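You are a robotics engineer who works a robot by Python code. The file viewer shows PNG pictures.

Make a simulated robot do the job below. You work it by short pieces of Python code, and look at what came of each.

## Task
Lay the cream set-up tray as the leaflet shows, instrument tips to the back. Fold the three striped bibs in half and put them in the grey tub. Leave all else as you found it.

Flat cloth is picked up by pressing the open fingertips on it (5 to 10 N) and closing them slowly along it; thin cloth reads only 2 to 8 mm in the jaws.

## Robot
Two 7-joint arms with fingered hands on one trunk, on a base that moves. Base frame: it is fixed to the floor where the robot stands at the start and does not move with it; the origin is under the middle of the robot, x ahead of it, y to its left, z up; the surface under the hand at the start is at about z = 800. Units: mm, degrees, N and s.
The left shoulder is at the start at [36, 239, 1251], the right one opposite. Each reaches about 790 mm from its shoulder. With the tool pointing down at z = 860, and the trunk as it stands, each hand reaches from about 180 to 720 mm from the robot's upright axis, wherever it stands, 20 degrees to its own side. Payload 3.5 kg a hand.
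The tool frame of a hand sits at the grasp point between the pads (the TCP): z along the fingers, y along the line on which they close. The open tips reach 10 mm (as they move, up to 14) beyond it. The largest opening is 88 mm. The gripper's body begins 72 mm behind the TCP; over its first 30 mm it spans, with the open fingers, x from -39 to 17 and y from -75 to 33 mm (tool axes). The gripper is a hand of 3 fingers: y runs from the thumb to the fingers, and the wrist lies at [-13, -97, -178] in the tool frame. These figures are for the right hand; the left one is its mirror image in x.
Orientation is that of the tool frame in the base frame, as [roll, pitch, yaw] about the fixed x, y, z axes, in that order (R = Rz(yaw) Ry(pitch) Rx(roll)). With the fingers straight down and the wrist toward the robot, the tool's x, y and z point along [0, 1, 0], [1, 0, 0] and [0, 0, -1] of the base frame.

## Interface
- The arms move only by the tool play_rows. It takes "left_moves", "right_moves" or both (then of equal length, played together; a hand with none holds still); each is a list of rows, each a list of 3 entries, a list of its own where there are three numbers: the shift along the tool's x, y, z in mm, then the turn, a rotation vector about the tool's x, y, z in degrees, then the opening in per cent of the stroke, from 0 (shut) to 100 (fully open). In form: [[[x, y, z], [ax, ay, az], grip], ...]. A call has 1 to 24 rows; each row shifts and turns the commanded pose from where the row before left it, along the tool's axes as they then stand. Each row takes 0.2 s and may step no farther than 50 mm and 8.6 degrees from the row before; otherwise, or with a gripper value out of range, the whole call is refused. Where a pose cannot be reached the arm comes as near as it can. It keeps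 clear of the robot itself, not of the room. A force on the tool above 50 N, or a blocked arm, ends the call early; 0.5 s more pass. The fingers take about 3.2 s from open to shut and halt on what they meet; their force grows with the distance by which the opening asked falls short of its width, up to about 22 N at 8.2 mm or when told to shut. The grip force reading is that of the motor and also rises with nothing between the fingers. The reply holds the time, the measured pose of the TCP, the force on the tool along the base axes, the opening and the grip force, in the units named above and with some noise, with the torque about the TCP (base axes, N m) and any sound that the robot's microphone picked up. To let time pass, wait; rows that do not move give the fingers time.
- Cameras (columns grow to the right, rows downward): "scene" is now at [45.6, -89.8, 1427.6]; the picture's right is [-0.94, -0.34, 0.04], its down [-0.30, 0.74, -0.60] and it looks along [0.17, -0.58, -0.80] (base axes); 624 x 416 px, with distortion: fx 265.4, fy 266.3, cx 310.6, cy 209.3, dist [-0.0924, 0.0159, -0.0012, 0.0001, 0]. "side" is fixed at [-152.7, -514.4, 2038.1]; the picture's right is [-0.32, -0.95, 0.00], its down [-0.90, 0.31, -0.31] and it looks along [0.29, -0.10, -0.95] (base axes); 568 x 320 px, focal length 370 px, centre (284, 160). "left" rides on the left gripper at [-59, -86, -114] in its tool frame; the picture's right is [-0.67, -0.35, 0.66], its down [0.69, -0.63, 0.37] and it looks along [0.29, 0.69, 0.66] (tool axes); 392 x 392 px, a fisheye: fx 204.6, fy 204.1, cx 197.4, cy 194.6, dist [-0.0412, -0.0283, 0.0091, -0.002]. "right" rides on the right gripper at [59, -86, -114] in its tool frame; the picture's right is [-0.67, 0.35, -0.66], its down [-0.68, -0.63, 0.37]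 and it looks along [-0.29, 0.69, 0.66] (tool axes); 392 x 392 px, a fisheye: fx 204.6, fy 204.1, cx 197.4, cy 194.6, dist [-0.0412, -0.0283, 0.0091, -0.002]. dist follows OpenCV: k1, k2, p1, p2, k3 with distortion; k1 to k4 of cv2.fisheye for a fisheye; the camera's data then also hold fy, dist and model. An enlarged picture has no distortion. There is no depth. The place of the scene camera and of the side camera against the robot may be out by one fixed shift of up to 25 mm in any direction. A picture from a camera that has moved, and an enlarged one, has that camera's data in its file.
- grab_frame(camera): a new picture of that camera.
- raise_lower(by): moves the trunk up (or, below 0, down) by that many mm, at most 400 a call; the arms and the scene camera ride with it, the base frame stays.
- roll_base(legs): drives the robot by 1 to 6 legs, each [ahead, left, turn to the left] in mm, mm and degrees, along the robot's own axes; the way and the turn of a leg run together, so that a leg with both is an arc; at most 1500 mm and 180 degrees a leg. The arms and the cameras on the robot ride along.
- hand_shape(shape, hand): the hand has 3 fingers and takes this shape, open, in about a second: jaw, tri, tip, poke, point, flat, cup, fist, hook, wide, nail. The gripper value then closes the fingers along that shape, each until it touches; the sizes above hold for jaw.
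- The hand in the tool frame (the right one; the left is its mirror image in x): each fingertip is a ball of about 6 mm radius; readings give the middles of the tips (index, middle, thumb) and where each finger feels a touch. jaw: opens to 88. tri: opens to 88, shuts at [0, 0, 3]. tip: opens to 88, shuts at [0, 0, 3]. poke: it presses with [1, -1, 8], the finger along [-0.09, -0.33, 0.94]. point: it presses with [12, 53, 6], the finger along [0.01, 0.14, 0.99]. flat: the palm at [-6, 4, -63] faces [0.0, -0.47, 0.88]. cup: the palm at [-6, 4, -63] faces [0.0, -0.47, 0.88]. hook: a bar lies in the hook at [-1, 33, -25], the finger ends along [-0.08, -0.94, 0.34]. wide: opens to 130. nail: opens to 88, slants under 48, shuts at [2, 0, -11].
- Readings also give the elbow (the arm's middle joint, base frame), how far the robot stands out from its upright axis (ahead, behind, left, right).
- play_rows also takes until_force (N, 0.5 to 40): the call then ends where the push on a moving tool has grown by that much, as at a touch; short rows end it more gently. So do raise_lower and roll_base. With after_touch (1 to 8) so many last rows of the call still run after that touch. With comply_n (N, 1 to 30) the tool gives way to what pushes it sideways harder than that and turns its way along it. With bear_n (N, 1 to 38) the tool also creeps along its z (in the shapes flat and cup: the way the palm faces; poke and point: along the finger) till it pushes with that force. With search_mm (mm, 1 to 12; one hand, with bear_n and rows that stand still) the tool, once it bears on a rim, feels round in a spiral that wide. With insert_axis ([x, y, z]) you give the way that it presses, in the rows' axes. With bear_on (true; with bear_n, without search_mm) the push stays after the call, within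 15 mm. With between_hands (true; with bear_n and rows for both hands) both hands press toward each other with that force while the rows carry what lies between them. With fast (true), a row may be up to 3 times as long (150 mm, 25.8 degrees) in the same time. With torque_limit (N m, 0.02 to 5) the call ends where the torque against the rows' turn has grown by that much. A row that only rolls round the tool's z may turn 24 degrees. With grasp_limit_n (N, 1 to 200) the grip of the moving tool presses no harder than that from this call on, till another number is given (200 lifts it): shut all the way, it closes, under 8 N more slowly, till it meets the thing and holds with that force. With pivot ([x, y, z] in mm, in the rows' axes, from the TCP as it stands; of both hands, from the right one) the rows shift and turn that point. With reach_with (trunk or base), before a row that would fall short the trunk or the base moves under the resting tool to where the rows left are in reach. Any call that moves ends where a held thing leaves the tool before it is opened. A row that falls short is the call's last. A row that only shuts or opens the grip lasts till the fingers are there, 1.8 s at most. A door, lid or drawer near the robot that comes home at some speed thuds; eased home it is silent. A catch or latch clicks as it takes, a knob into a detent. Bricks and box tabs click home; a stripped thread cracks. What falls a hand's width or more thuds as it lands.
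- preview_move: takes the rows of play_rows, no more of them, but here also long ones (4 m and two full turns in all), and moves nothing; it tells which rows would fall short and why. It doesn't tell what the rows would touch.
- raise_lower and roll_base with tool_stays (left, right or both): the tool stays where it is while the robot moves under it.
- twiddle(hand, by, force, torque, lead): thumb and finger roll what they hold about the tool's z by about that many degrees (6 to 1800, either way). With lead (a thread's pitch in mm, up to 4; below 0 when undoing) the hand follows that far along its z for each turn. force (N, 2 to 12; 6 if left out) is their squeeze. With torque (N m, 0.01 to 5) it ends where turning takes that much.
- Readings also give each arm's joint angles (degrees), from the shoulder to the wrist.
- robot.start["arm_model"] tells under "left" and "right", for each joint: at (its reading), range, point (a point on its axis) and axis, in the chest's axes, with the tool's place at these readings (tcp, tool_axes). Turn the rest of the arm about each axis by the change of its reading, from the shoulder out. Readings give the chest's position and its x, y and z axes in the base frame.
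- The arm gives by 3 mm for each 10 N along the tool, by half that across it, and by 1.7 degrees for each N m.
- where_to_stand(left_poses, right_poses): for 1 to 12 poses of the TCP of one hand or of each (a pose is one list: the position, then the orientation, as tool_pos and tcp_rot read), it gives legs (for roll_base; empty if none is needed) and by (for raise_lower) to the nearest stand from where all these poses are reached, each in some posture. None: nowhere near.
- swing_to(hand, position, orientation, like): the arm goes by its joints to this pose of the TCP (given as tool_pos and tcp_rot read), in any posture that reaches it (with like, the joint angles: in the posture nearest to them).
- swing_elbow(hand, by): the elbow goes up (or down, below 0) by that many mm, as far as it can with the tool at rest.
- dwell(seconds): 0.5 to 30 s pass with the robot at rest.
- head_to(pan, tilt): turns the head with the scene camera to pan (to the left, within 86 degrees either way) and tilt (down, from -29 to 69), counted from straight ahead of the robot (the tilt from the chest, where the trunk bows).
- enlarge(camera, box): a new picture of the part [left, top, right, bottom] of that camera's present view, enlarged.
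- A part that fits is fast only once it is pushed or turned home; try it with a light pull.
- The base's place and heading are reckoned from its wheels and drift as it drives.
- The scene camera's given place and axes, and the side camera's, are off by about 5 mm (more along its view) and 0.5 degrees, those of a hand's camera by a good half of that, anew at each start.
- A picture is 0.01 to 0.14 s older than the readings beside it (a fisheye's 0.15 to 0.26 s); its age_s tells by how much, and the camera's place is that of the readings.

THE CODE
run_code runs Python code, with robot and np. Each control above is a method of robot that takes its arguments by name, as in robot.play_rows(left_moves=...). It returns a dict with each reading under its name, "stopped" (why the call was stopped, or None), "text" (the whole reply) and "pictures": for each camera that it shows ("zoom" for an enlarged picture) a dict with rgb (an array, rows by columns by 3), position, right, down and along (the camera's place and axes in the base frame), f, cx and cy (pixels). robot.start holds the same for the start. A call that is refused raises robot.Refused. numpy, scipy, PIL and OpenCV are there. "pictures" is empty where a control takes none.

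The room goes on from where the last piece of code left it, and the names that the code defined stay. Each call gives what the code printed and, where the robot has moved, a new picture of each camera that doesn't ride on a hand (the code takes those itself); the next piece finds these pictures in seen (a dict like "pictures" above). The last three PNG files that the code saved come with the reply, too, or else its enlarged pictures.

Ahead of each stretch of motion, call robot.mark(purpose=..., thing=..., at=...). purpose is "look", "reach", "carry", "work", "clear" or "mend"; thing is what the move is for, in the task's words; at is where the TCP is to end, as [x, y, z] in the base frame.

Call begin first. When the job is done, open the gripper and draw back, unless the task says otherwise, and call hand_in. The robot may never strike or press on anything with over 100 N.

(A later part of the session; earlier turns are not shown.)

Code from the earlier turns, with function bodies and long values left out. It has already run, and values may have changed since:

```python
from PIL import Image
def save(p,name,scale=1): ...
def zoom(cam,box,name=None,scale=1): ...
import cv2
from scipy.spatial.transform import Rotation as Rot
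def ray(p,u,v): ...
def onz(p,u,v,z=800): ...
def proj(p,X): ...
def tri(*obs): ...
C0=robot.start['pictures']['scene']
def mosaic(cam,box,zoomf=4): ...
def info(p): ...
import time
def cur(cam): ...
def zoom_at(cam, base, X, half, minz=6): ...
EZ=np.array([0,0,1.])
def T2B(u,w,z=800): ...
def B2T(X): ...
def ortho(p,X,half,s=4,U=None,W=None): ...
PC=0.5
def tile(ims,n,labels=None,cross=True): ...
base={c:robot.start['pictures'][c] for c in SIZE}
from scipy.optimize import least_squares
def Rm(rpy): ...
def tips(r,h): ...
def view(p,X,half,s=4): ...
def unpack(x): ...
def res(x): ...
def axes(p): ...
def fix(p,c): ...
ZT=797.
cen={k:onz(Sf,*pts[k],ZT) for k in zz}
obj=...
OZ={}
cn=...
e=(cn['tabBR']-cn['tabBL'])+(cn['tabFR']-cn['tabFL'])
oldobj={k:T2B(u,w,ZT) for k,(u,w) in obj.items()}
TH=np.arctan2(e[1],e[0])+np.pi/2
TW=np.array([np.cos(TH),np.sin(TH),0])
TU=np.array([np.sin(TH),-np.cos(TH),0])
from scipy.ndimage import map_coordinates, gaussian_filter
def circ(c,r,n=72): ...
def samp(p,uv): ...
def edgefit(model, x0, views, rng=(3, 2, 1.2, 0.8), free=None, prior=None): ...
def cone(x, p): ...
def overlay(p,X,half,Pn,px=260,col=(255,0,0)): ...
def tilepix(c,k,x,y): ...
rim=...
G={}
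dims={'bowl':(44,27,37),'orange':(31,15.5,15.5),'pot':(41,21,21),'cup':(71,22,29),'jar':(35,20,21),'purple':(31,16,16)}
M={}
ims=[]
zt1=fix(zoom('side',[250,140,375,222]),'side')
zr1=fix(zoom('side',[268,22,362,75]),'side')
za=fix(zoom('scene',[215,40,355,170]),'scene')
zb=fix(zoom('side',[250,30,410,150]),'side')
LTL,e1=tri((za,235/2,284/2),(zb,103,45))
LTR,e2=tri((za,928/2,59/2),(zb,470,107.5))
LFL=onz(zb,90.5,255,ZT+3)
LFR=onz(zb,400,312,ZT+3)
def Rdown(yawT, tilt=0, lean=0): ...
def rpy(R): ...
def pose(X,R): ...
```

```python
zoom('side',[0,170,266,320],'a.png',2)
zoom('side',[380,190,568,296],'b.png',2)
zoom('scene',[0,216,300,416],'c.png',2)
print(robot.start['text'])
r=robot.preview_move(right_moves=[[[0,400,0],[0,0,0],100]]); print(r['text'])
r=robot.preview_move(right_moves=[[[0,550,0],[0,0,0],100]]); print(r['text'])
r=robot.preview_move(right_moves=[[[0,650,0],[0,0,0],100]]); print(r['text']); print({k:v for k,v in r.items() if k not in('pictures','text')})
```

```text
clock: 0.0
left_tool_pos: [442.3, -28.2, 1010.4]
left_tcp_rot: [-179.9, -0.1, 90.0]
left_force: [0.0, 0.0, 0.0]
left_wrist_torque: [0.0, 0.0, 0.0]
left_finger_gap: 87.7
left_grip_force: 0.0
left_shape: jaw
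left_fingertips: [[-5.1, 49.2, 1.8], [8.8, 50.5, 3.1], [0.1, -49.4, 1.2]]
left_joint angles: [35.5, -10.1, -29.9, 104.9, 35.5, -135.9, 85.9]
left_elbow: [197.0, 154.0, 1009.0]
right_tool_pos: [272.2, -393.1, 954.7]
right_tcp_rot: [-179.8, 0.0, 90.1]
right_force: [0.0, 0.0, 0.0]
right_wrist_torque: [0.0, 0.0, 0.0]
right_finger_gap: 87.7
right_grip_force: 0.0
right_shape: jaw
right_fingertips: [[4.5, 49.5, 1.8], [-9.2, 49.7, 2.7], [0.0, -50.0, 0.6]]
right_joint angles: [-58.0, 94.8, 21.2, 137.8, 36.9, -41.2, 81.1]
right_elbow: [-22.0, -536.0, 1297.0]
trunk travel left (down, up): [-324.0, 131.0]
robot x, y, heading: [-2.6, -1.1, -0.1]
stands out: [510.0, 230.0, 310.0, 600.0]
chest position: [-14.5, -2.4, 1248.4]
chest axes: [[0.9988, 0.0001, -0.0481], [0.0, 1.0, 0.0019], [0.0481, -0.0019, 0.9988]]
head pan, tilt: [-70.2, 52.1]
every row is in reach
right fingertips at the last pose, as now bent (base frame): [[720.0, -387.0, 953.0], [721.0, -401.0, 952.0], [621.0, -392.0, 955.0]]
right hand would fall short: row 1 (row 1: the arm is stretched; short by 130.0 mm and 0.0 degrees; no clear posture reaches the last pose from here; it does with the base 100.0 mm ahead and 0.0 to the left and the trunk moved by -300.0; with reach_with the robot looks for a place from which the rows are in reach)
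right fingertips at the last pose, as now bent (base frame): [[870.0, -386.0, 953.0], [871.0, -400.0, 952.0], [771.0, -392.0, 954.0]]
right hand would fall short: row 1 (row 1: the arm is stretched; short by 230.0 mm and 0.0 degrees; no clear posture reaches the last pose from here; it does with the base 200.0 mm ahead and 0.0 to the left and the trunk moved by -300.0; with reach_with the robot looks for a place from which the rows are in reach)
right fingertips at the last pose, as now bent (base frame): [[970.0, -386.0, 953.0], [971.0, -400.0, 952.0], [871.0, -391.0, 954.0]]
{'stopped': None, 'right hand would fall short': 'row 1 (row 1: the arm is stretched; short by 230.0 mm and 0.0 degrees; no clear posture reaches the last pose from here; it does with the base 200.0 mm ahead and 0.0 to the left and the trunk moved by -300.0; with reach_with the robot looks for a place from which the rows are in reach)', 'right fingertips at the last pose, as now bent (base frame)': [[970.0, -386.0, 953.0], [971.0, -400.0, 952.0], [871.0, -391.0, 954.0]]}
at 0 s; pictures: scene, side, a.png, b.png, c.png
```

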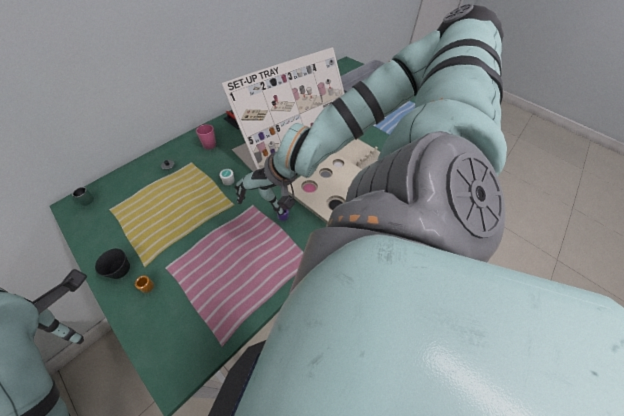

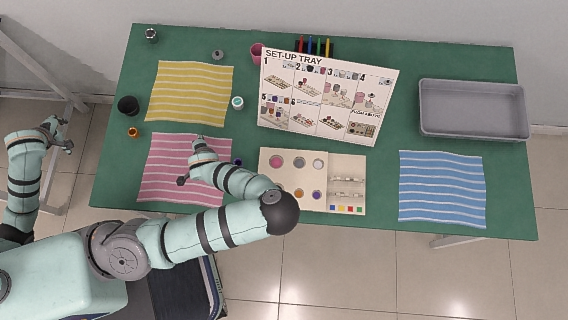

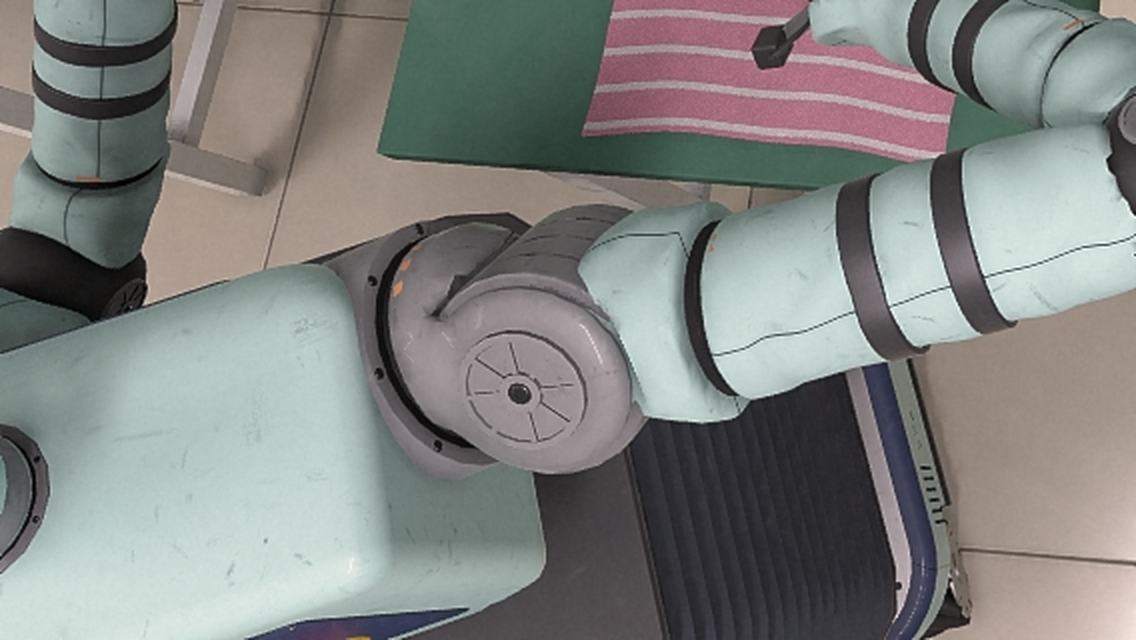

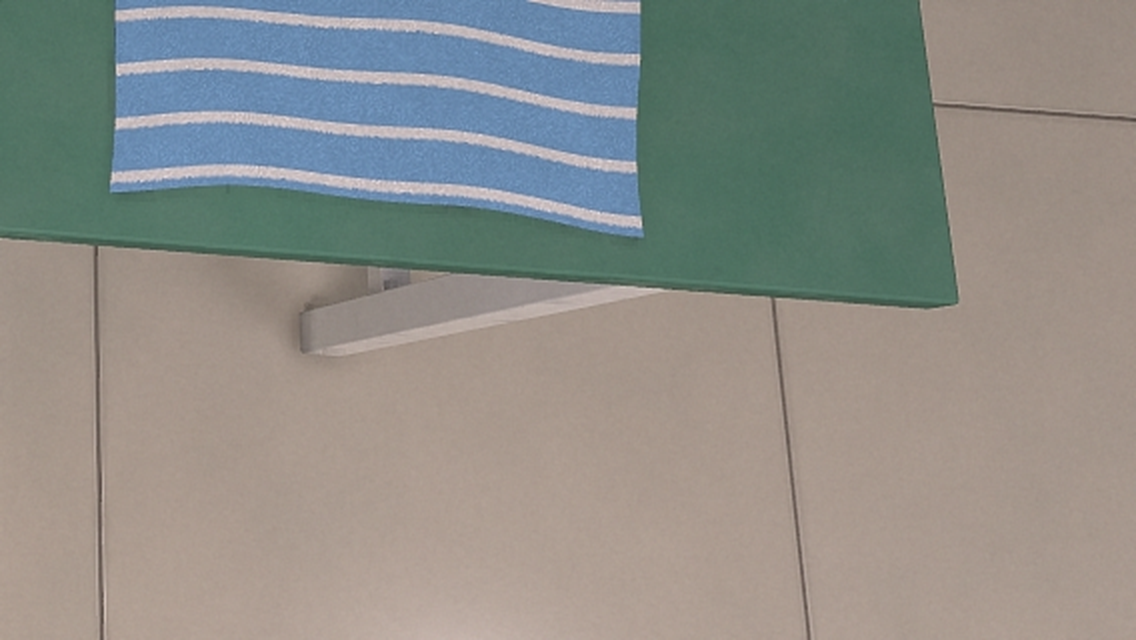

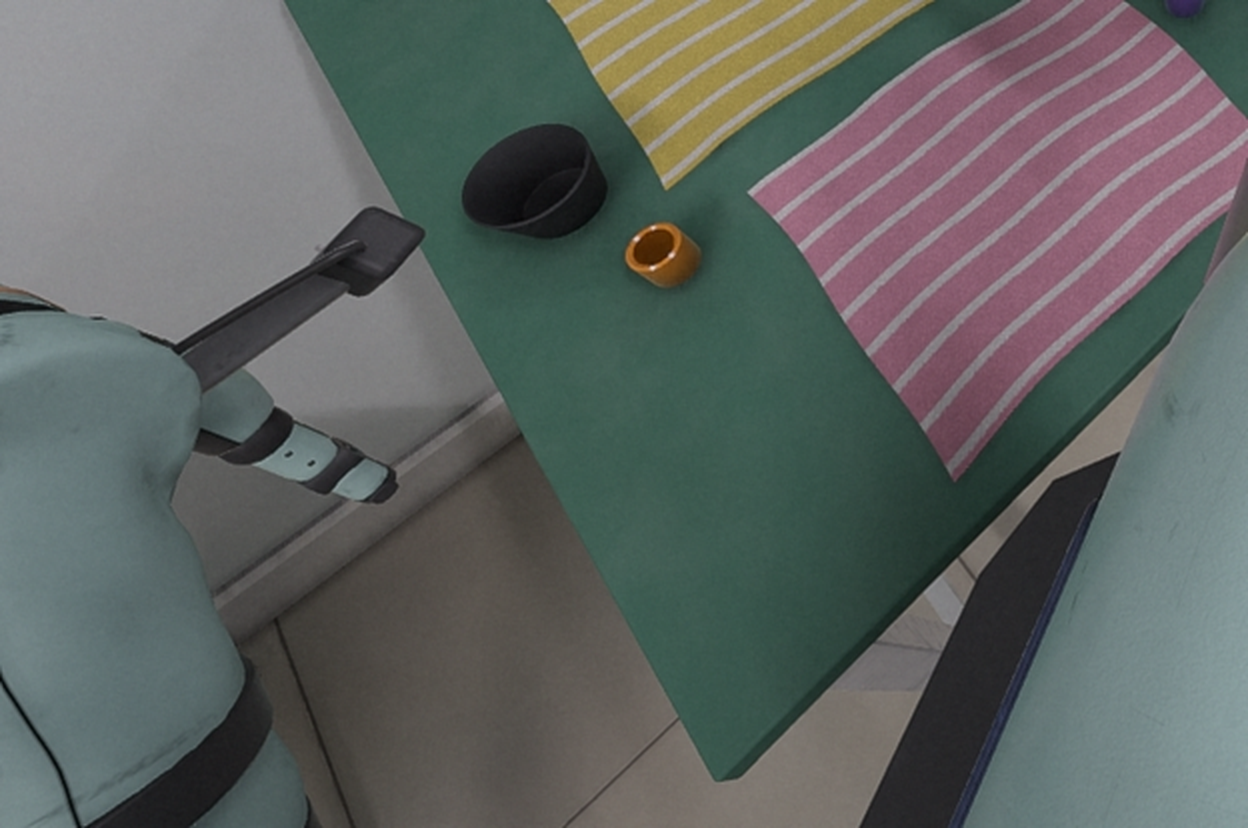

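```python
AM=robot.start['arm_model']
def rotm(a,t):
    K=np.array([[0,-a[2],a[1]],[a[2],0,-a[0]],[-a[1],a[0],0]]); return np.eye(3)+np.sin(t)*K+(1-np.cos(t))*K@K
for h in AM:
    m=AM[h]; m['A']=np.array(m['axis'])/np.linalg.norm(m['axis'],axis=1)[:,None]; m['P']=np.array(m['point']); m['q0']=np.array(m['at']); m['lim']=np.array(m['range'])
    u_,_,vt=np.linalg.svd(np.array(m['tool_axes']).T); m['R0']=u_@vt
def fk(h,q,full=False):
    m=AM[h]; R=np.eye(3); t=np.zeros(3); Ps=[];As=[];Fr=[]
    for i in range(7):
        Ps.append(R@m['P'][i]+t); As.append(R@m['A'][i])
        Ri=rotm(m['A'][i],np.radians(q[i]-m['q0'][i])); t=R@(m['P'][i]-Ri@m['P'][i])+t; R=R@Ri; Fr.append((R,t))
    X=R@np.array(m['tcp'])+t; Rt=R@m['R0']
    return (X,Rt,np.array(Ps),np.array(As),Fr) if full else (X,Rt)
def chest(r):
    u_,_,vt=np.linalg.svd(np.array(r['chest axes']).T); return np.array(r['chest position']),u_@vt
cp,cR=chest(robot.start)
for h in AM:
    X,Rt,Ps,As,_=fk(h,robot.start[h+'_joint angles'],True); print(cp+cR@X,rpy(cR@Rt)); print(cp+Ps@cR.T)
    q=np.zeros(7); X,Rt,Ps,As,_=fk(h,q,True); print('zero',X,Ps,As,Rt,sep='\n')
def rows_to(r,h,X,R,g=100):
    X0=np.array(r[h+'_tool_pos']); R0=Rm(r[h+'_tcp_rot'])
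    return [[list(map(float,R0.T@(np.array(X)-X0))),list(map(float,np.degrees(Rot.from_matrix(R0.T@R).as_rotvec()))),g]]
R0=Rm([180,0,90])
for z in (600,820,1000):
    for x in (600,650,700,750,800,850,900):
        r=robot.preview_move(right_moves=rows_to(robot.start,'right',[x,-240,z],R0)); print(z,x,r.get('right hand would fall short','ok')[13:210])
```

```text
[ 440.93  -26.62 1011.84] [-179.92   -0.02   90.  ]
[[  24.09  173.   1247.68]
 [  35.84  239.3  1250.64]
 [  78.89  219.01 1173.84]
 [ 196.58  153.64 1009.18]
 [ 255.96   92.6  1053.3 ]
 [ 344.33  -13.99 1189.81]
 [ 377.32  -14.   1145.85]]
zero
[   9.8   228.56 -786.62]
[[  38.6   175.4     0.8 ]
 [  38.62  242.79    0.64]
 [  38.71  242.59  -89.71]
 [  67.83  242.18 -300.4 ]
 [  38.96  242.05 -391.86]
 [  39.19  241.66 -586.3 ]
 [  39.28  241.51 -641.27]]
[[ 0.   -0.96 -0.29]
 [ 1.   -0.    0.  ]
 [-0.    0.    1.  ]
 [-0.   -1.    0.  ]
 [-0.    0.    1.  ]
 [-0.   -0.86  0.5 ]
 [-0.    0.    1.  ]]
[[ 0.   0.8 -0.6]
 [ 1.  -0.  -0. ]
 [-0.  -0.6 -0.8]]
[ 271.1  -391.6   956.78] [-179.89    0.14   90.08]
[[  24.13 -173.1  1247.72]
 [   7.68 -237.72 1257.39]
 [  -7.93 -325.05 1274.38]
 [ -22.4  -536.09 1297.04]
 [  49.49 -510.21 1239.06]
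 [ 174.64 -403.95 1134.9 ]
 [ 207.56 -404.01 1090.87]]
zero
[   9.77 -226.79 -785.83]
[[  38.6  -170.7     1.5 ]
 [  38.64 -238.08    1.6 ]
 [  38.76 -238.26  -88.73]
 [  67.76 -238.61 -299.49]
 [  39.01 -238.78 -391.  ]
 [  39.25 -239.2  -585.43]
 [  39.28 -239.2  -640.41]]
[[-0.   -0.95  0.3 ]
 [-1.    0.   -0.  ]
 [ 0.   -0.   -1.  ]
 [-0.   -1.    0.  ]
 [ 0.   -0.   -1.  ]
 [ 0.   -0.87 -0.5 ]
 [ 0.   -0.   -1.  ]]
[[ 0.   0.8 -0.6]
 [ 1.  -0.  -0. ]
 [-0.  -0.6 -0.8]]
600 600  the arm is stretched; short by 78.0 mm and 0.0 degrees; the last pose is in reach with the trunk moved by -150.0 mm; with reach_with the robot looks for a place from which the rows are in reach)
600 650  the arm is stretched; short by 117.0 mm and 0.0 degrees; the last pose is in reach with the trunk moved by -200.0 mm; with reach_with the robot looks for a place from which the rows are in reach)
600 700  the arm is stretched; short by 154.0 mm and 0.0 degrees; the last pose is in reach with the trunk moved by -250.0 mm; with reach_with the robot looks for a place from which the rows are in reach)
600 750  the arm is stretched; short by 195.0 mm and 0.0 degrees; the last pose is in reach with the trunk moved by -250.0 mm; with reach_with the robot looks for a place from which the rows are in reach)
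600 800  the arm is stretched; short by 237.0 mm and 0.0 degrees; the last pose is in reach with the trunk moved by -300.0 mm; with reach_with the robot looks for a place from which the rows are in reach)
600 850  the arm is stretched; short by 279.0 mm and 0.0 degrees; no clear posture reaches the last pose from here; it does with the base 100.0 mm ahead and 0.0 to the left and the trunk moved by -300.0; w
600 900  the arm is stretched; short by 323.0 mm and 0.0 degrees; no clear posture reaches the last pose from here; it does with the base 100.0 mm ahead and 0.0 to the left and the trunk moved by -300.0; w
820 600 
820 650 
820 700  the arm is stretched; short by 28.0 mm and 0.0 degrees; the last pose is in reach with the trunk moved by -150.0 mm; with reach_with the robot looks for a place from which the rows are in reach)
820 750  the arm is stretched; short by 77.0 mm and 0.0 degrees; the last pose is in reach with the trunk moved by -200.0 mm; with reach_with the robot looks for a place from which the rows are in reach)
820 800  the arm is stretched; short by 126.0 mm and 0.0 degrees; the last pose is in reach with the trunk moved by -300.0 mm; with reach_with the robot looks for a place from which the rows are in reach)
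820 850  the arm is stretched; short by 176.0 mm and 0.0 degrees; the last pose is in reach with the trunk moved by -300.0 mm; with reach_with the robot looks for a place from which the rows are in reach)
820 900  the arm is stretched; short by 224.0 mm and 0.0 degrees; no clear posture reaches the last pose from here; it does with the base 100.0 mm ahead and 0.0 to the left and the trunk moved by -300.0; w
1000 600 
1000 650 
1000 700 
1000 750  the arm is stretched; short by 26.0 mm and 0.0 degrees; the last pose is in reach with the trunk moved by -100.0 mm; with reach_with the robot looks for a place from which the rows are in reach)
1000 800  the arm is stretched; short by 79.0 mm and 0.0 degrees; the last pose is in reach with the trunk moved by -250.0 mm; with reach_with the robot looks for a place from which the rows are in reach)
1000 850  the arm is stretched; short by 132.0 mm and 0.0 degrees; no clear posture reaches the last pose from here; it does with the base 100.0 mm ahead and 0.0 to the left and the trunk moved by -300.0; w
1000 900  the arm is stretched; short by 184.0 mm and 0.0 degrees; no clear posture reaches the last pose from here; it does with the base 200.0 mm ahead and 0.0 to the left and the trunk moved by -150.0; w
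at 0 s; pictures: scene, side
```

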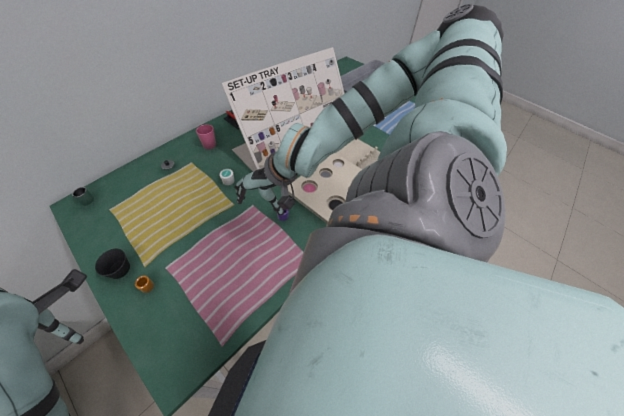

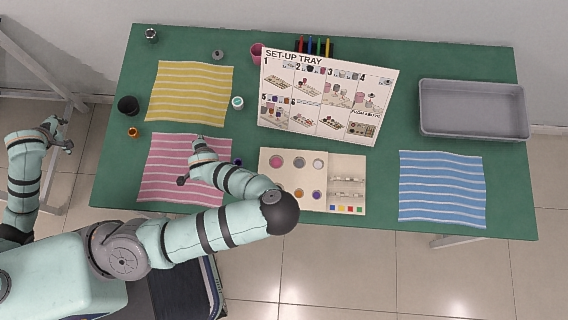

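```python
import re
def need(x,z):
    r=robot.preview_move(right_moves=rows_to(robot.start,'right',[x,-240+13,z],R0)); t=r.get('right hand would fall short')
    if t is None: return 0
    m=re.search(r'in reach with the trunk moved by (-?[\d.]+)',t)
    return -float(m.group(1)) if m else 999
t0=time.time(); BD={}
for z in (560,700,850):
    xs=np.arange(420 if z<600 else 560,900,8); v=[need(x,z) for x in xs]
    for lv in (0,50,100,150,200,250,300):
        ok=[x for x,a in zip(xs,v) if a<=lv]
        if ok and lv in v: BD[lv,z]=max(ok)+4
    print(z,v,time.time()-t0)
for lv in (0,50,100,150,200,250,300):
    pts_=np.array([[BD[lv,z]-97,z+178] for z in (560,700,850) if (lv,z) in BD])
    if len(pts_)>=2:
        s=least_squares(lambda c:np.linalg.norm(pts_-c,axis=1)-585,[50,1251-lv]); print(lv,pts_.tolist(),s.x,s.fun)
print(robot.grab_frame(camera='side')['text'])
```

```text
560 [0, 0, 50.0, 50.0, 100.0, 100.0, 100.0, 100.0, 100.0, 100.0, 100.0, 100.0, 100.0, 100.0, 100.0, 150.0, 150.0, 150.0, 150.0, 150.0, 150.0, 150.0, 150.0, 150.0, 200.0, 200.0, 200.0, 200.0, 200.0, 200.0, 200.0, 200.0, 250.0, 250.0, 250.0, 250.0, 250.0, 250.0, 250.0, 250.0, 300.0, 300.0, 300.0, 300.0, 300.0, 300.0, 300.0, 300.0, 300.0, 300.0, 300.0, 300.0, 300.0, 999, 999, 999, 999, 999, 999, 999] 13.90193486213684
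700 [0, 0, 0, 0, 0, 100.0, 100.0, 100.0, 100.0, 100.0, 100.0, 150.0, 150.0, 150.0, 150.0, 150.0, 150.0, 200.0, 200.0, 200.0, 200.0, 200.0, 200.0, 250.0, 250.0, 250.0, 250.0, 250.0, 300.0, 300.0, 300.0, 300.0, 300.0, 250.0, 300.0, 300.0, 300.0, 300.0, 999, 999, 999, 999, 999] 22.47458505630493
850 [0, 0, 0, 0, 0, 0, 0, 0, 0, 0, 0, 0, 0, 0, 0, 0, 100.0, 100.0, 100.0, 150.0, 150.0, 150.0, 150.0, 200.0, 200.0, 200.0, 250.0, 250.0, 250.0, 300.0, 300.0, 300.0, 250.0, 250.0, 250.0, 300.0, 300.0, 999, 999, 999, 999, 999, 999] 29.21154522895813
0 [[335, 738], [499, 878], [587, 1028]] [  43.88 1245.45] [ 0.03 -0.06  0.03]
100 [[439, 738], [547, 878], [611, 1028]] [  42.11 1169.23] [ 1.07 -2.14  1.16]
150 [[511, 738], [595, 878], [643, 1028]] [  63.49 1116.65] [ 1.21 -2.37  1.25]
200 [[575, 738], [643, 878], [667, 1028]] [  83.37 1053.6 ] [-0.79  1.54 -0.81]
250 [[639, 738], [731, 878], [739, 1028]] [ 162.69 1066.02] [-6.67 13.6  -7.44]
300 [[743, 738], [763, 878], [755, 1028]] [181.36 906.65] [ 1.41 -2.66  1.33]
taken
at 0 s; pictures: scene, side
```

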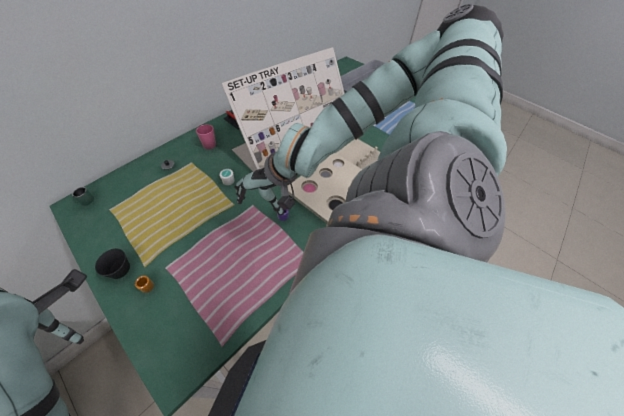

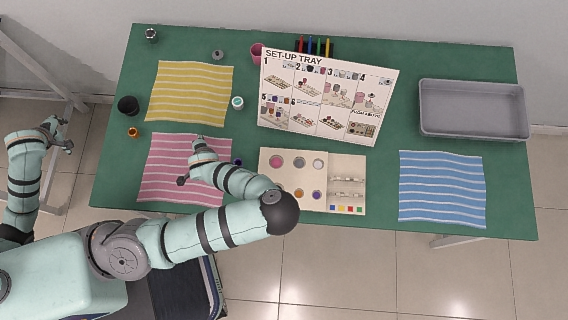

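```python
za_=zoom('left',[270,290,380,392],'a.png',2)
zb_=zoom('right',[0,200,100,330],'b.png',2)
zc_=zoom('side',[110,245,243,320],'c.png',2)
```

```text
at 0 s; pictures: a.png, b.png, c.png
```

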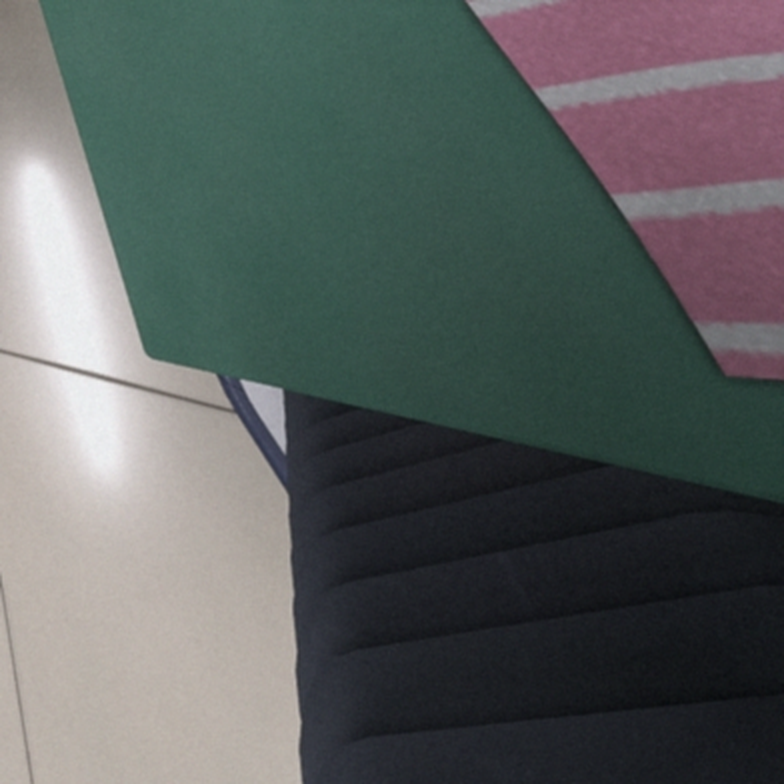

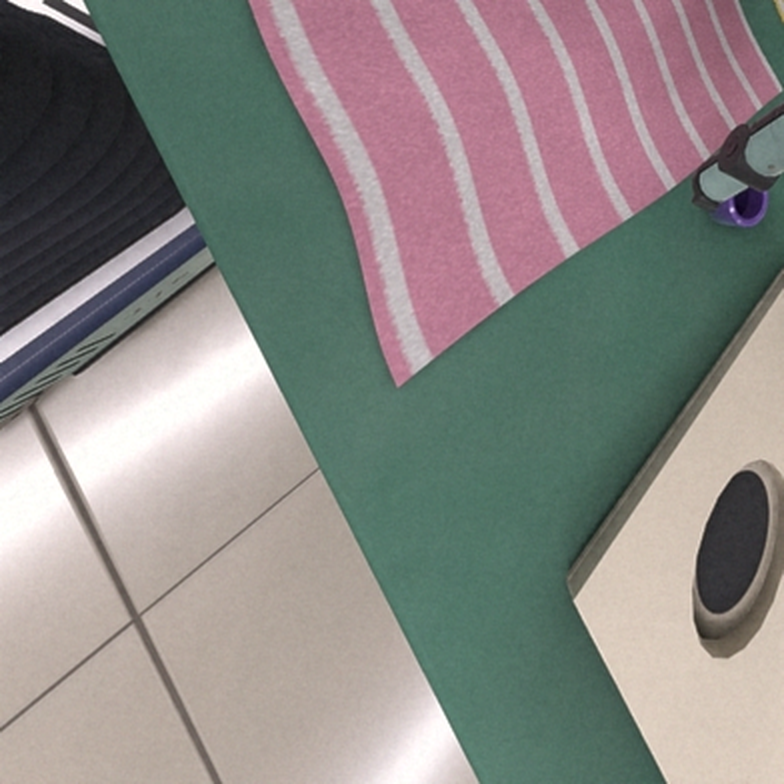

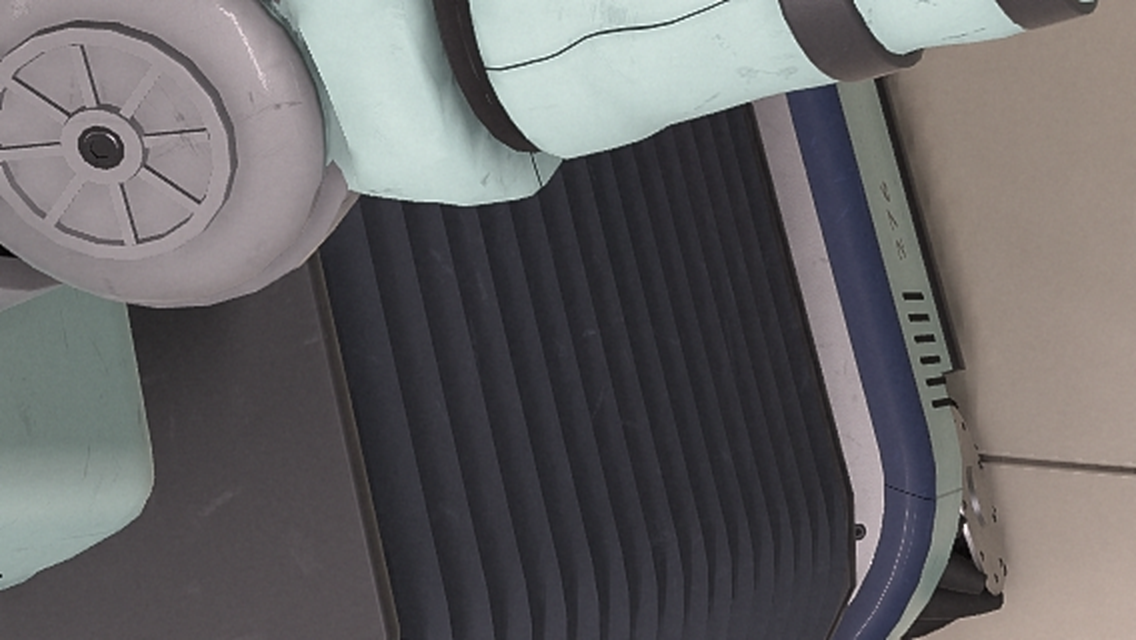

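```python
pa,pb,pc=fix(za_,'left'),fix(zb_,'right'),fix(zc_,'side')
def yz(obsl):
    A=[];b=[]
    for p,u,v in obsl:
        o,d=ray(p,u/2,v/2); n=np.cross([1,0,0],d); n/=np.linalg.norm(n); A.append(n[1:]); b.append(n@o)
    return np.linalg.lstsq(np.array(A),np.array(b),rcond=None)[0]
e1=yz([(pc,755,110),(pc,850,490),(pb,0,335),(pb,188,207)]); print('bellows foot y,z',e1)
e2=yz([(pc,835,90),(pc,932,460),(pb,0,402),(pb,205,245)]); print('rim',e2)
e3=yz([(pc,885,80),(pc,962,365),(pb,78,375),(pb,215,265)]); print('skirt',e3)
print('rear corner of bellows',onz(pc,850/2,490/2,e1[1]),onz(pc,853/2,585/2,e1[1]),onz(pc,830/2,638/2,e1[1]))
for u,v in [(0,5),(60,25),(105,50),(188,207)]: print('front',onz(pb,u/2,v/2,e1[1]))
def ony(p,u,v,y):
    o,d=ray(p,u,v); return o+d*(y-o[1])/d[1]
for y in (-140,-160,-180): print('top edge',ony(pc,322/2,255/2,y),ony(pc,398/2,635/2,y))
for z in (300,500,700): print('left-front silhouette',onz(pa,288/2,400/2,z),onz(pa,300/2,780/2,z))
o,d=ray(pa,288/2,400/2);print(o,d); o,d=ray(pa,300/2,780/2);print(o,d)
zd=fix(zoom('scene',[0,216,300,416]),'scene')
for u,v in [(1053,482),(1118,455),(980,575),(862,826),(1095,500),(955,826)]:
    print((u,v),[onz(zd,u/2,v/2,z) for z in (850,950,1050)])
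```

```text
bellows foot y,z [-118.35   46.51]
rim [-233.05  420.07]
skirt [-220.97  185.1 ]
rear corner of bellows [-135.09 -116.96   46.51] [-185.84 -104.89   46.51] [-209.16  -84.64   46.51]
front [142.4  217.87  46.51]
front [152.45 167.08  46.51]
front [151.78 113.88  46.51]
front [  53.84 -119.8    46.51]
top edge [  -8.42 -140.    913.7 ] [-133.65 -140.    920.11]
top edge [ -15.59 -160.    973.63] [-134.13 -160.    979.7 ]
top edge [ -22.76 -180.   1033.56] [-134.62 -180.   1039.28]
left-front silhouette [137.17 127.88 300.  ] [-35.75 310.86 300.  ]
left-front silhouette [190.22  75.76 500.  ] [ 59.16 214.44 500.  ]
left-front silhouette [243.28  23.64 700.  ] [154.08 118.02 700.  ]
[ 356.3  -87.4 1126.1] [-0.25  0.24 -0.94]
[ 356.3  -87.4 1126.1] [-0.39  0.4  -0.83]
(1053, 482) [array([ 185.43, -130.81,  850.  ]), array([ 163.38, -122.04,  950.  ]), array([ 141.34, -113.26, 1050.  ])]
(1118, 455) [array([ 158.28, -154.91,  850.  ]), array([ 140.93, -141.97,  950.  ]), array([ 123.58, -129.03, 1050.  ])]
(980, 575) [array([200.16, -79.98, 850.  ]), array([175.57, -80.  , 950.  ]), array([ 150.98,  -80.01, 1050.  ])]
(862, 826) [array([200.03,  22.15, 850.  ]), array([175.47,   4.47, 950.  ]), array([ 150.9 ,  -13.21, 1050.  ])]
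(1095, 500) [array([ 160.26, -130.81,  850.  ]), array([ 142.57, -122.04,  950.  ]), array([ 124.88, -113.27, 1050.  ])]
(955, 826) [array([160.82,   8.2 , 850.  ]), array([143.03,  -7.07, 950.  ]), array([ 125.24,  -22.33, 1050.  ])]
at 0 s; pictures: 290_zoom.png
```

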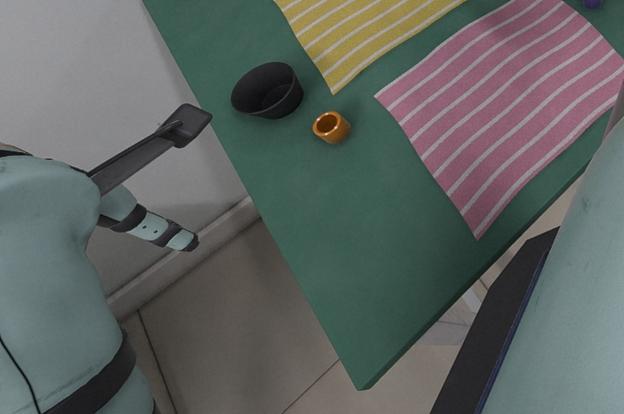

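```python
from scipy.optimize import minimize
# legs
zl_=fix(zoom('side',[380,190,568,296]),'side')
print('right leg foot',B2T(onz(zl_,300/2,352/2,0)),B2T(onz(zl_,305/2,310/2,0)),B2T(onz(zl_,345/2,356/2,0)))
zl2=fix(zoom('side',[0,170,266,320]),'side')
print('left leg edge at floor?',[B2T(onz(zl2,u/2,v/2,z)) for u,v in [(545,172),(640,202)] for z in (0,300,600)])
print('other table foot',B2T(onz(zl2,262/2,180/2,0)))
print('robot',B2T([-2.6,-1.1,0]))
# planning in table axes (u,w,z)
def RT(yaw,tx=0,ty=0):
    a=np.radians(yaw); y=np.array([-np.sin(a),np.cos(a),0]); z=-EZ; R=np.stack([np.cross(y,z),y,z],1)
    return R@Rot.from_euler('x',tx,degrees=True).as_matrix()@Rot.from_euler('y',ty,degrees=True).as_matrix()
def chestT(u,w,hd,dz):
    # hd: heading, 0 = facing the table, + to the left ; rough trunk model
    xs=np.interp(-dz,[-131,0,100,150,200,250,300],[-20,-12,3,18,40,80,140]); pt=np.interp(-dz,[-131,0,100,150,200,250,300],[1,2.8,6,9,13,20,30])
    a=np.radians(hd+90); Rb=Rot.from_euler('z',a).as_matrix()
    return np.array([u,w,0])+Rb@np.array([xs,0,1248+dz]), Rb@Rot.from_euler('y',pt,degrees=True).as_matrix()
LQ=np.array([[543.4,335.2,798],[961.8,284.7,798],[979.6,433.8,1064],[561.7,486,1063]])
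La=(LQ[1]-LQ[0]); Lla=np.linalg.norm(La); La/=Lla; Lb=LQ[3]-LQ[0]; Lb-=La*(Lb@La); Llb=np.linalg.norm(Lb); Lb/=Llb
def dleaf(P):
    d=P-LQ[0]; a=np.clip(d@La,0,Lla); b=np.clip(d@Lb,0,Llb)
    return np.linalg.norm(d-a[:,None]*La-b[:,None]*Lb,axis=1)-2
HS=np.array([[6,-12,-85,36],[10,-50,-120,40],[12,-75,-150,44],[-59,-86,-114,22],[-25,-85,-135,15],[2,22,-55,20],[0,-38,-55,18]],float)
def spheres(h,q,ch):
    X,R,Ps,As,_=fk(h,q,True); c,Rc=ch
    S,E,Wr=Ps[1],Ps[3],Ps[5]; sg=1 if h=='left' else -1
    t=np.linspace(0,1,7)[:,None]
    P=np.r_[S+(E-S)*t,(E+(Wr-E)*np.linspace(0,1,9)[:,None])[1:],X+(HS[:,:3]*[sg,1,1])@R.T]
    rad=np.r_[[65,55,50,50,50,50,52],[50,47,45,44,44,44,46,50],HS[:,3]]
    return c+P@Rc.T,rad,c+Rc@X,Rc@R
def clear(h,q,ch):
    P,rad,X,R=spheres(h,q,ch)
    return np.r_[dleaf(P)-rad,(P[:,2]-rad-ZT-15)[:19],750-P[:,1]-rad]
def ik(h,X,R,ch,q0,it=60):
    q=np.array(q0,float); c,Rc=ch; Xl=Rc.T@(np.array(X)-c); Rl=Rc.T@R; lim=AM[h]['lim']
    for _ in range(it):
        x,r,Ps,As,_=fk(h,q,True); e=np.r_[Xl-x,200*Rot.from_matrix(Rl@r.T).as_rotvec()]
        if np.linalg.norm(e)<.05: break
        J=np.r_[np.cross(As,x-Ps).T,200*As.T]; dq=J.T@np.linalg.solve(J@J.T+100*np.eye(6),e)
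        dq=np.degrees(dq); dq*=min(1,15/np.abs(dq).max()); q=np.clip(q+dq,lim[:,0]+1,lim[:,1]-1)
    return q,np.linalg.norm(e)
def best(Xs,w,hd,dz,txm,tym,u=None,tries=6,h='left',seed=0):
    rng=np.random.default_rng(seed); out=None
    for k in range(tries):
        q0=np.array([20,80,0,50,0,-60,0])+rng.normal(size=7)*[30,15,50,20,70,50,70]
        u0=450 if u is None else u
        q0,_=ik(h,Xs,RT(-90,txm*.8,tym*.8),chestT(u0,w,hd,dz),q0)
        def eq(x):
            P,rad,X,R=spheres(h,x[:7],chestT(x[7]*5,w,hd,dz)); return np.r_[(X-Xs)/5,np.degrees(Rot.from_matrix(R@RT(-90,x[8],x[9]).T).as_rotvec())]
        bn=[tuple(l) for l in AM[h]['lim']+[5,-5]]; bn[3]=(22,140)
        bn+=[(30,140) if u is None else (u/5,u/5+.01),tuple(sorted((0,txm))),tuple(sorted((0,tym))),(-100,100)]
        s=minimize(lambda x:-x[10],np.r_[q0,u0/5,txm*.8,tym*.8,0],method='SLSQP',bounds=bn,constraints=[dict(type='eq',fun=eq),dict(type='ineq',fun=lambda x:clear(h,x[:7],chestT(x[7]*5,w,hd,dz))/2-x[10])],options=dict(maxiter=80))
        if np.abs(eq(s.x)).max()<.1 and (out is None or s.x[10]>out[10]): out=s.x
    return out
for tx,ty in [(20,0),(0,20),(0,-20)]: print(tx,ty,RT(-90,tx,ty)@[13,-97,-178])
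```

```text
right leg foot [1445.06   28.65    0.  ] [1451.07   65.83    0.  ] [1484.75   28.2     0.  ]
left leg edge at floor? [array([-213.56,  108.15,    0.  ]), array([-81.66,  65.95, 300.  ]), array([ 50.24,  23.74, 600.  ]), array([-83.14,  78.99,   0.  ]), array([ 29.54,  41.08, 300.  ]), array([142.21,   3.18, 600.  ])]
other table foot [-578.     69.93    0.  ]
robot [ 154.36 -251.34    0.  ]
20 0 [-30.27  13.   200.44]
0 20 [-97.   -48.66 171.71]
0 -20 [-97.    73.1  162.82]
at 0 s; pictures: 291_zoom.png, 292_zoom.png
```

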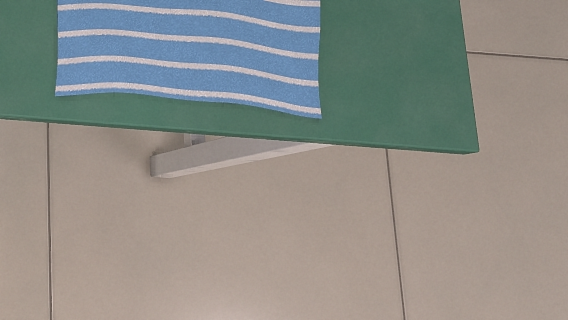

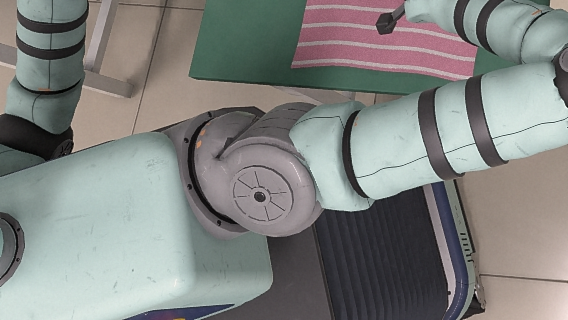

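```python
t0=time.time()
for hd,w in ((-70,-190),(-90,-180)):
  for dz in (-100,-200):
    for txm,tym in ((-1,45),(-20,30),(-35,30),(-35,45)):
        x=best(np.array([781,655,820.]),w,hd,dz,txm,tym,tries=3)
        if x is None: print(hd,dz,txm,tym,None); continue
        P,rad,X,R=spheres('left',x[:7],chestT(x[7]*5,w,hd,dz))
        print(hd,dz,txm,tym,'clear %.0f'%(x[10]*2),'u %.0f'%(x[7]*5),x[:7].round(),x[8:10].round(),'S',P[0].round(),'E',P[6].round(),'W',P[14].round())
print(time.time()-t0)
```

```text
-70 -100 -1 45 clear -29 u 553 [  76.   75. -142.   49.   71.   24.   11.] [-0. 37.] S [ 530.   55. 1157.] E [ 599.  350. 1148.] W [684. 558. 970.]
-70 -100 -20 30 clear -29 u 607 [  53.   75. -130.   30.  -93.  -60. -122.] [-18.  22.] S [ 580.   56. 1151.] E [ 606.  352. 1093.] W [636. 599. 950.]
-70 -100 -35 30 clear -29 u 588 [  56.   72. -140.   29.  -81.  -61. -123.] [-20.  23.] S [ 561.   56. 1151.] E [ 602.  349. 1087.] W [632. 596. 944.]
-70 -100 -35 45 clear -29 u 585 [  56.   71. -142.   29.  -79.  -62. -123.] [-21.  24.] S [ 558.   56. 1151.] E [ 601.  348. 1086.] W [631. 596. 943.]
-70 -200 -1 45 clear -30 u 700 [-25.  94.  12.  56. 159. -52. -76.] [-0. 20.] S [ 683.   62. 1044.] E [ 582.  346. 1063.] W [684. 605. 991.]
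-70 -200 -20 30 clear -7 u 443 [ 35.  76. -19.  52. -71.  29.  99.] [-20.  30.] S [ 444.   68. 1041.] E [447. 363. 976.] W [635. 577. 938.]
-70 -200 -35 30 clear 6 u 437 [ 33.  74. -17.  48. -44.  28.  76.] [-30.  28.] S [ 438.   68. 1040.] E [441. 360. 962.] W [615. 583. 912.]
-70 -200 -35 45 clear 6 u 437 [ 33.  74. -17.  48. -44.  28.  76.] [-30.  28.] S [ 438.   68. 1040.] E [441. 360. 962.] W [615. 583. 912.]
-90 -100 -1 45 clear -28 u 456 [  61.   87. -142.   49.  -86.  -29. -153.] [ 0. 36.] S [ 516.   60. 1153.] E [ 612.  346. 1149.] W [684. 561. 971.]
-90 -100 -20 30 clear -26 u 663 [  2.  93. -94.  39.  43.  64.  31.] [ 0. 17.] S [ 705.   63. 1145.] E [ 705.  365. 1134.] W [684. 615. 994.]
-90 -100 -35 30 clear -26 u 663 [  2.  93. -94.  39.  43.  64.  31.] [ 0. 17.] S [ 705.   63. 1145.] E [ 705.  365. 1134.] W [684. 615. 994.]
-90 -100 -35 45 clear -24 u 442 [-3. 63.  6. 38.  4. 31. 19.] [-35.  37.] S [ 482.   63. 1145.] E [ 484.  332. 1006.] W [616. 557. 886.]
-90 -200 -1 45 clear -28 u 479 [-61. 127. -26.  63.  80.  42.  17.] [-0. 34.] S [ 542.   60. 1053.] E [ 654.  329. 1134.] W [684. 565. 974.]
-90 -200 -20 30 clear -29 u 485 [  68.  106. -142.   51.  -94.  -59. -120.] [-16.  21.] S [ 584.   59. 1047.] E [ 612.  355. 1101.] W [642. 603. 958.]
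-90 -200 -35 30 clear 3 u 363 [ -3.  74.  17.  48. -42.  26.  75.] [-30.  30.] S [ 440.   63. 1040.] E [442. 355. 961.] W [616. 578. 910.]
-90 -200 -35 45 clear 3 u 363 [ -3.  74.  17.  48. -42.  26.  75.] [-30.  30.] S [ 440.   63. 1040.] E [442. 355. 961.] W [616. 578. 910.]
18.32919406890869
at 0 s; pictures: none, as the robot has not moved
```

```python
holes0={'cup':(239,207,25.5),'pot':(520,197,22.2),'jar':(749,197,20.4),'orange':(538,577,17.2),'purple':(749,577,17.2),'bowl':(262,570,30)}
H={};ims=[]
def ring(x,p):
    Pn,N=circ(x[:3],x[3]); return Pn,np.cross(EZ,N),np.ones(len(Pn),bool)
HV={}
for k,(a,b,r_) in holes0.items():
    X=T2B(555+a/3.5,260-b/3.5,ZT+14); HV[k]={}
    for c in ('side','scene','right'):
        HV[k][c]=fix(zoom_at(c,base[c],X,(42,42,10)),c)
        ims.append(overlay(HV[k][c],X,40,circ(X,r_,36)[0],280))
    H[k]=np.r_[X,r_]
tile([ims[3*j+i] for i in range(3) for j in range(6)],6,None,False).save('a.png')
```

```text
at 0 s; pictures: a.png
```

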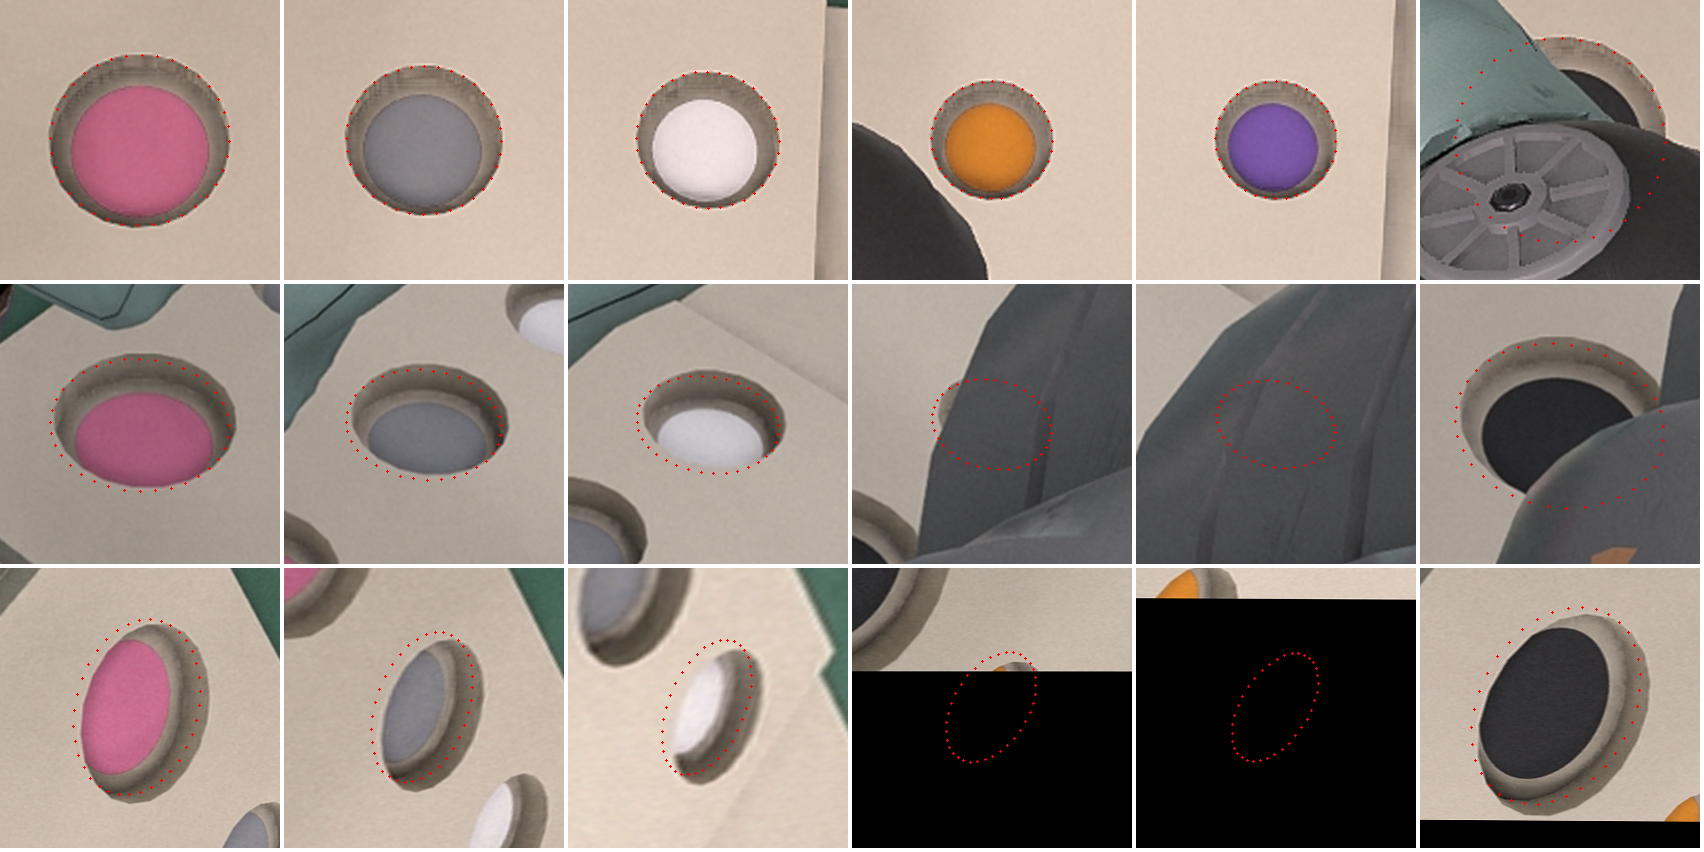

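```python
ims=[]
for k in ('cup','pot','jar'):
    vs=list(HV[k].values()); x0=H[k]+[-1,0,3,0]
    x,e_=edgefit(ring,x0,vs,rng=(2,1.2,.7)); H[k]=x; print(k,B2T(x[:3]),x[3],e_)
    x2,e_=edgefit(ring,[x[0],x[1],x[2]-11,x[3]*.76],vs,rng=(2,1.2,.7)); print('   floor',B2T(x2[:3]),x2[3],e_)
    for p in vs: ims.append(overlay(p,x[:3],40,np.r_[circ(x[:3],x[3],36)[0],circ(x2[:3],x2[3],36)[0]],280))
zdeck=np.mean([H[k][2] for k in ('cup','pot','jar')])
for k in ('orange','purple'):
    x0=H[k]+[-1,0,0,0]; x0[2]=zdeck
    x,e_=edgefit(ring,x0,[HV[k]['side']],rng=(2,1.2,.7),free=[0,1,3]); H[k]=x; print(k,B2T(x[:3]),x[3],e_)
x0=H['bowl']+[-1,0,0,0]; x0[2]=zdeck
x,e_=edgefit(ring,x0,[HV['bowl']['right']],rng=(2.5,1.2,.7),free=[0,1,3]); H['bowl']=x; print('bowl',B2T(x[:3]),x[3],e_)
for p in HV['bowl'].values(): ims.append(overlay(p,x[:3],40,circ(x[:3],x[3],36)[0],280))
tile(ims,6,None,False).save('a.png')
```

```text
cup [623.26 199.31 815.08] 25.734851581211174 0.141350507748861
   floor [623.31 199.35 805.06] 19.365210067365467 0.11298534943068063
pot [703.5  202.16 815.43] 22.254598171823424 0.14950069830405027
   floor [703.49 200.87 805.97] 17.796279177459823 0.20297939641847637
jar [768.72 202.1  815.55] 20.184915574053264 0.13270232878647184
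   floor [768.69 202.04 805.46] 15.079277946123788 0.12172247601518114
orange [708.57  94.2  815.35] 17.283608838989686 0.03643257454443502
purple [768.72  94.19 815.35] 17.293966638260958 0.035438323421706275
bowl [630.43  95.96 815.35] 30.300258790384465 0.06671467341020848
at 0 s; pictures: a.png
```

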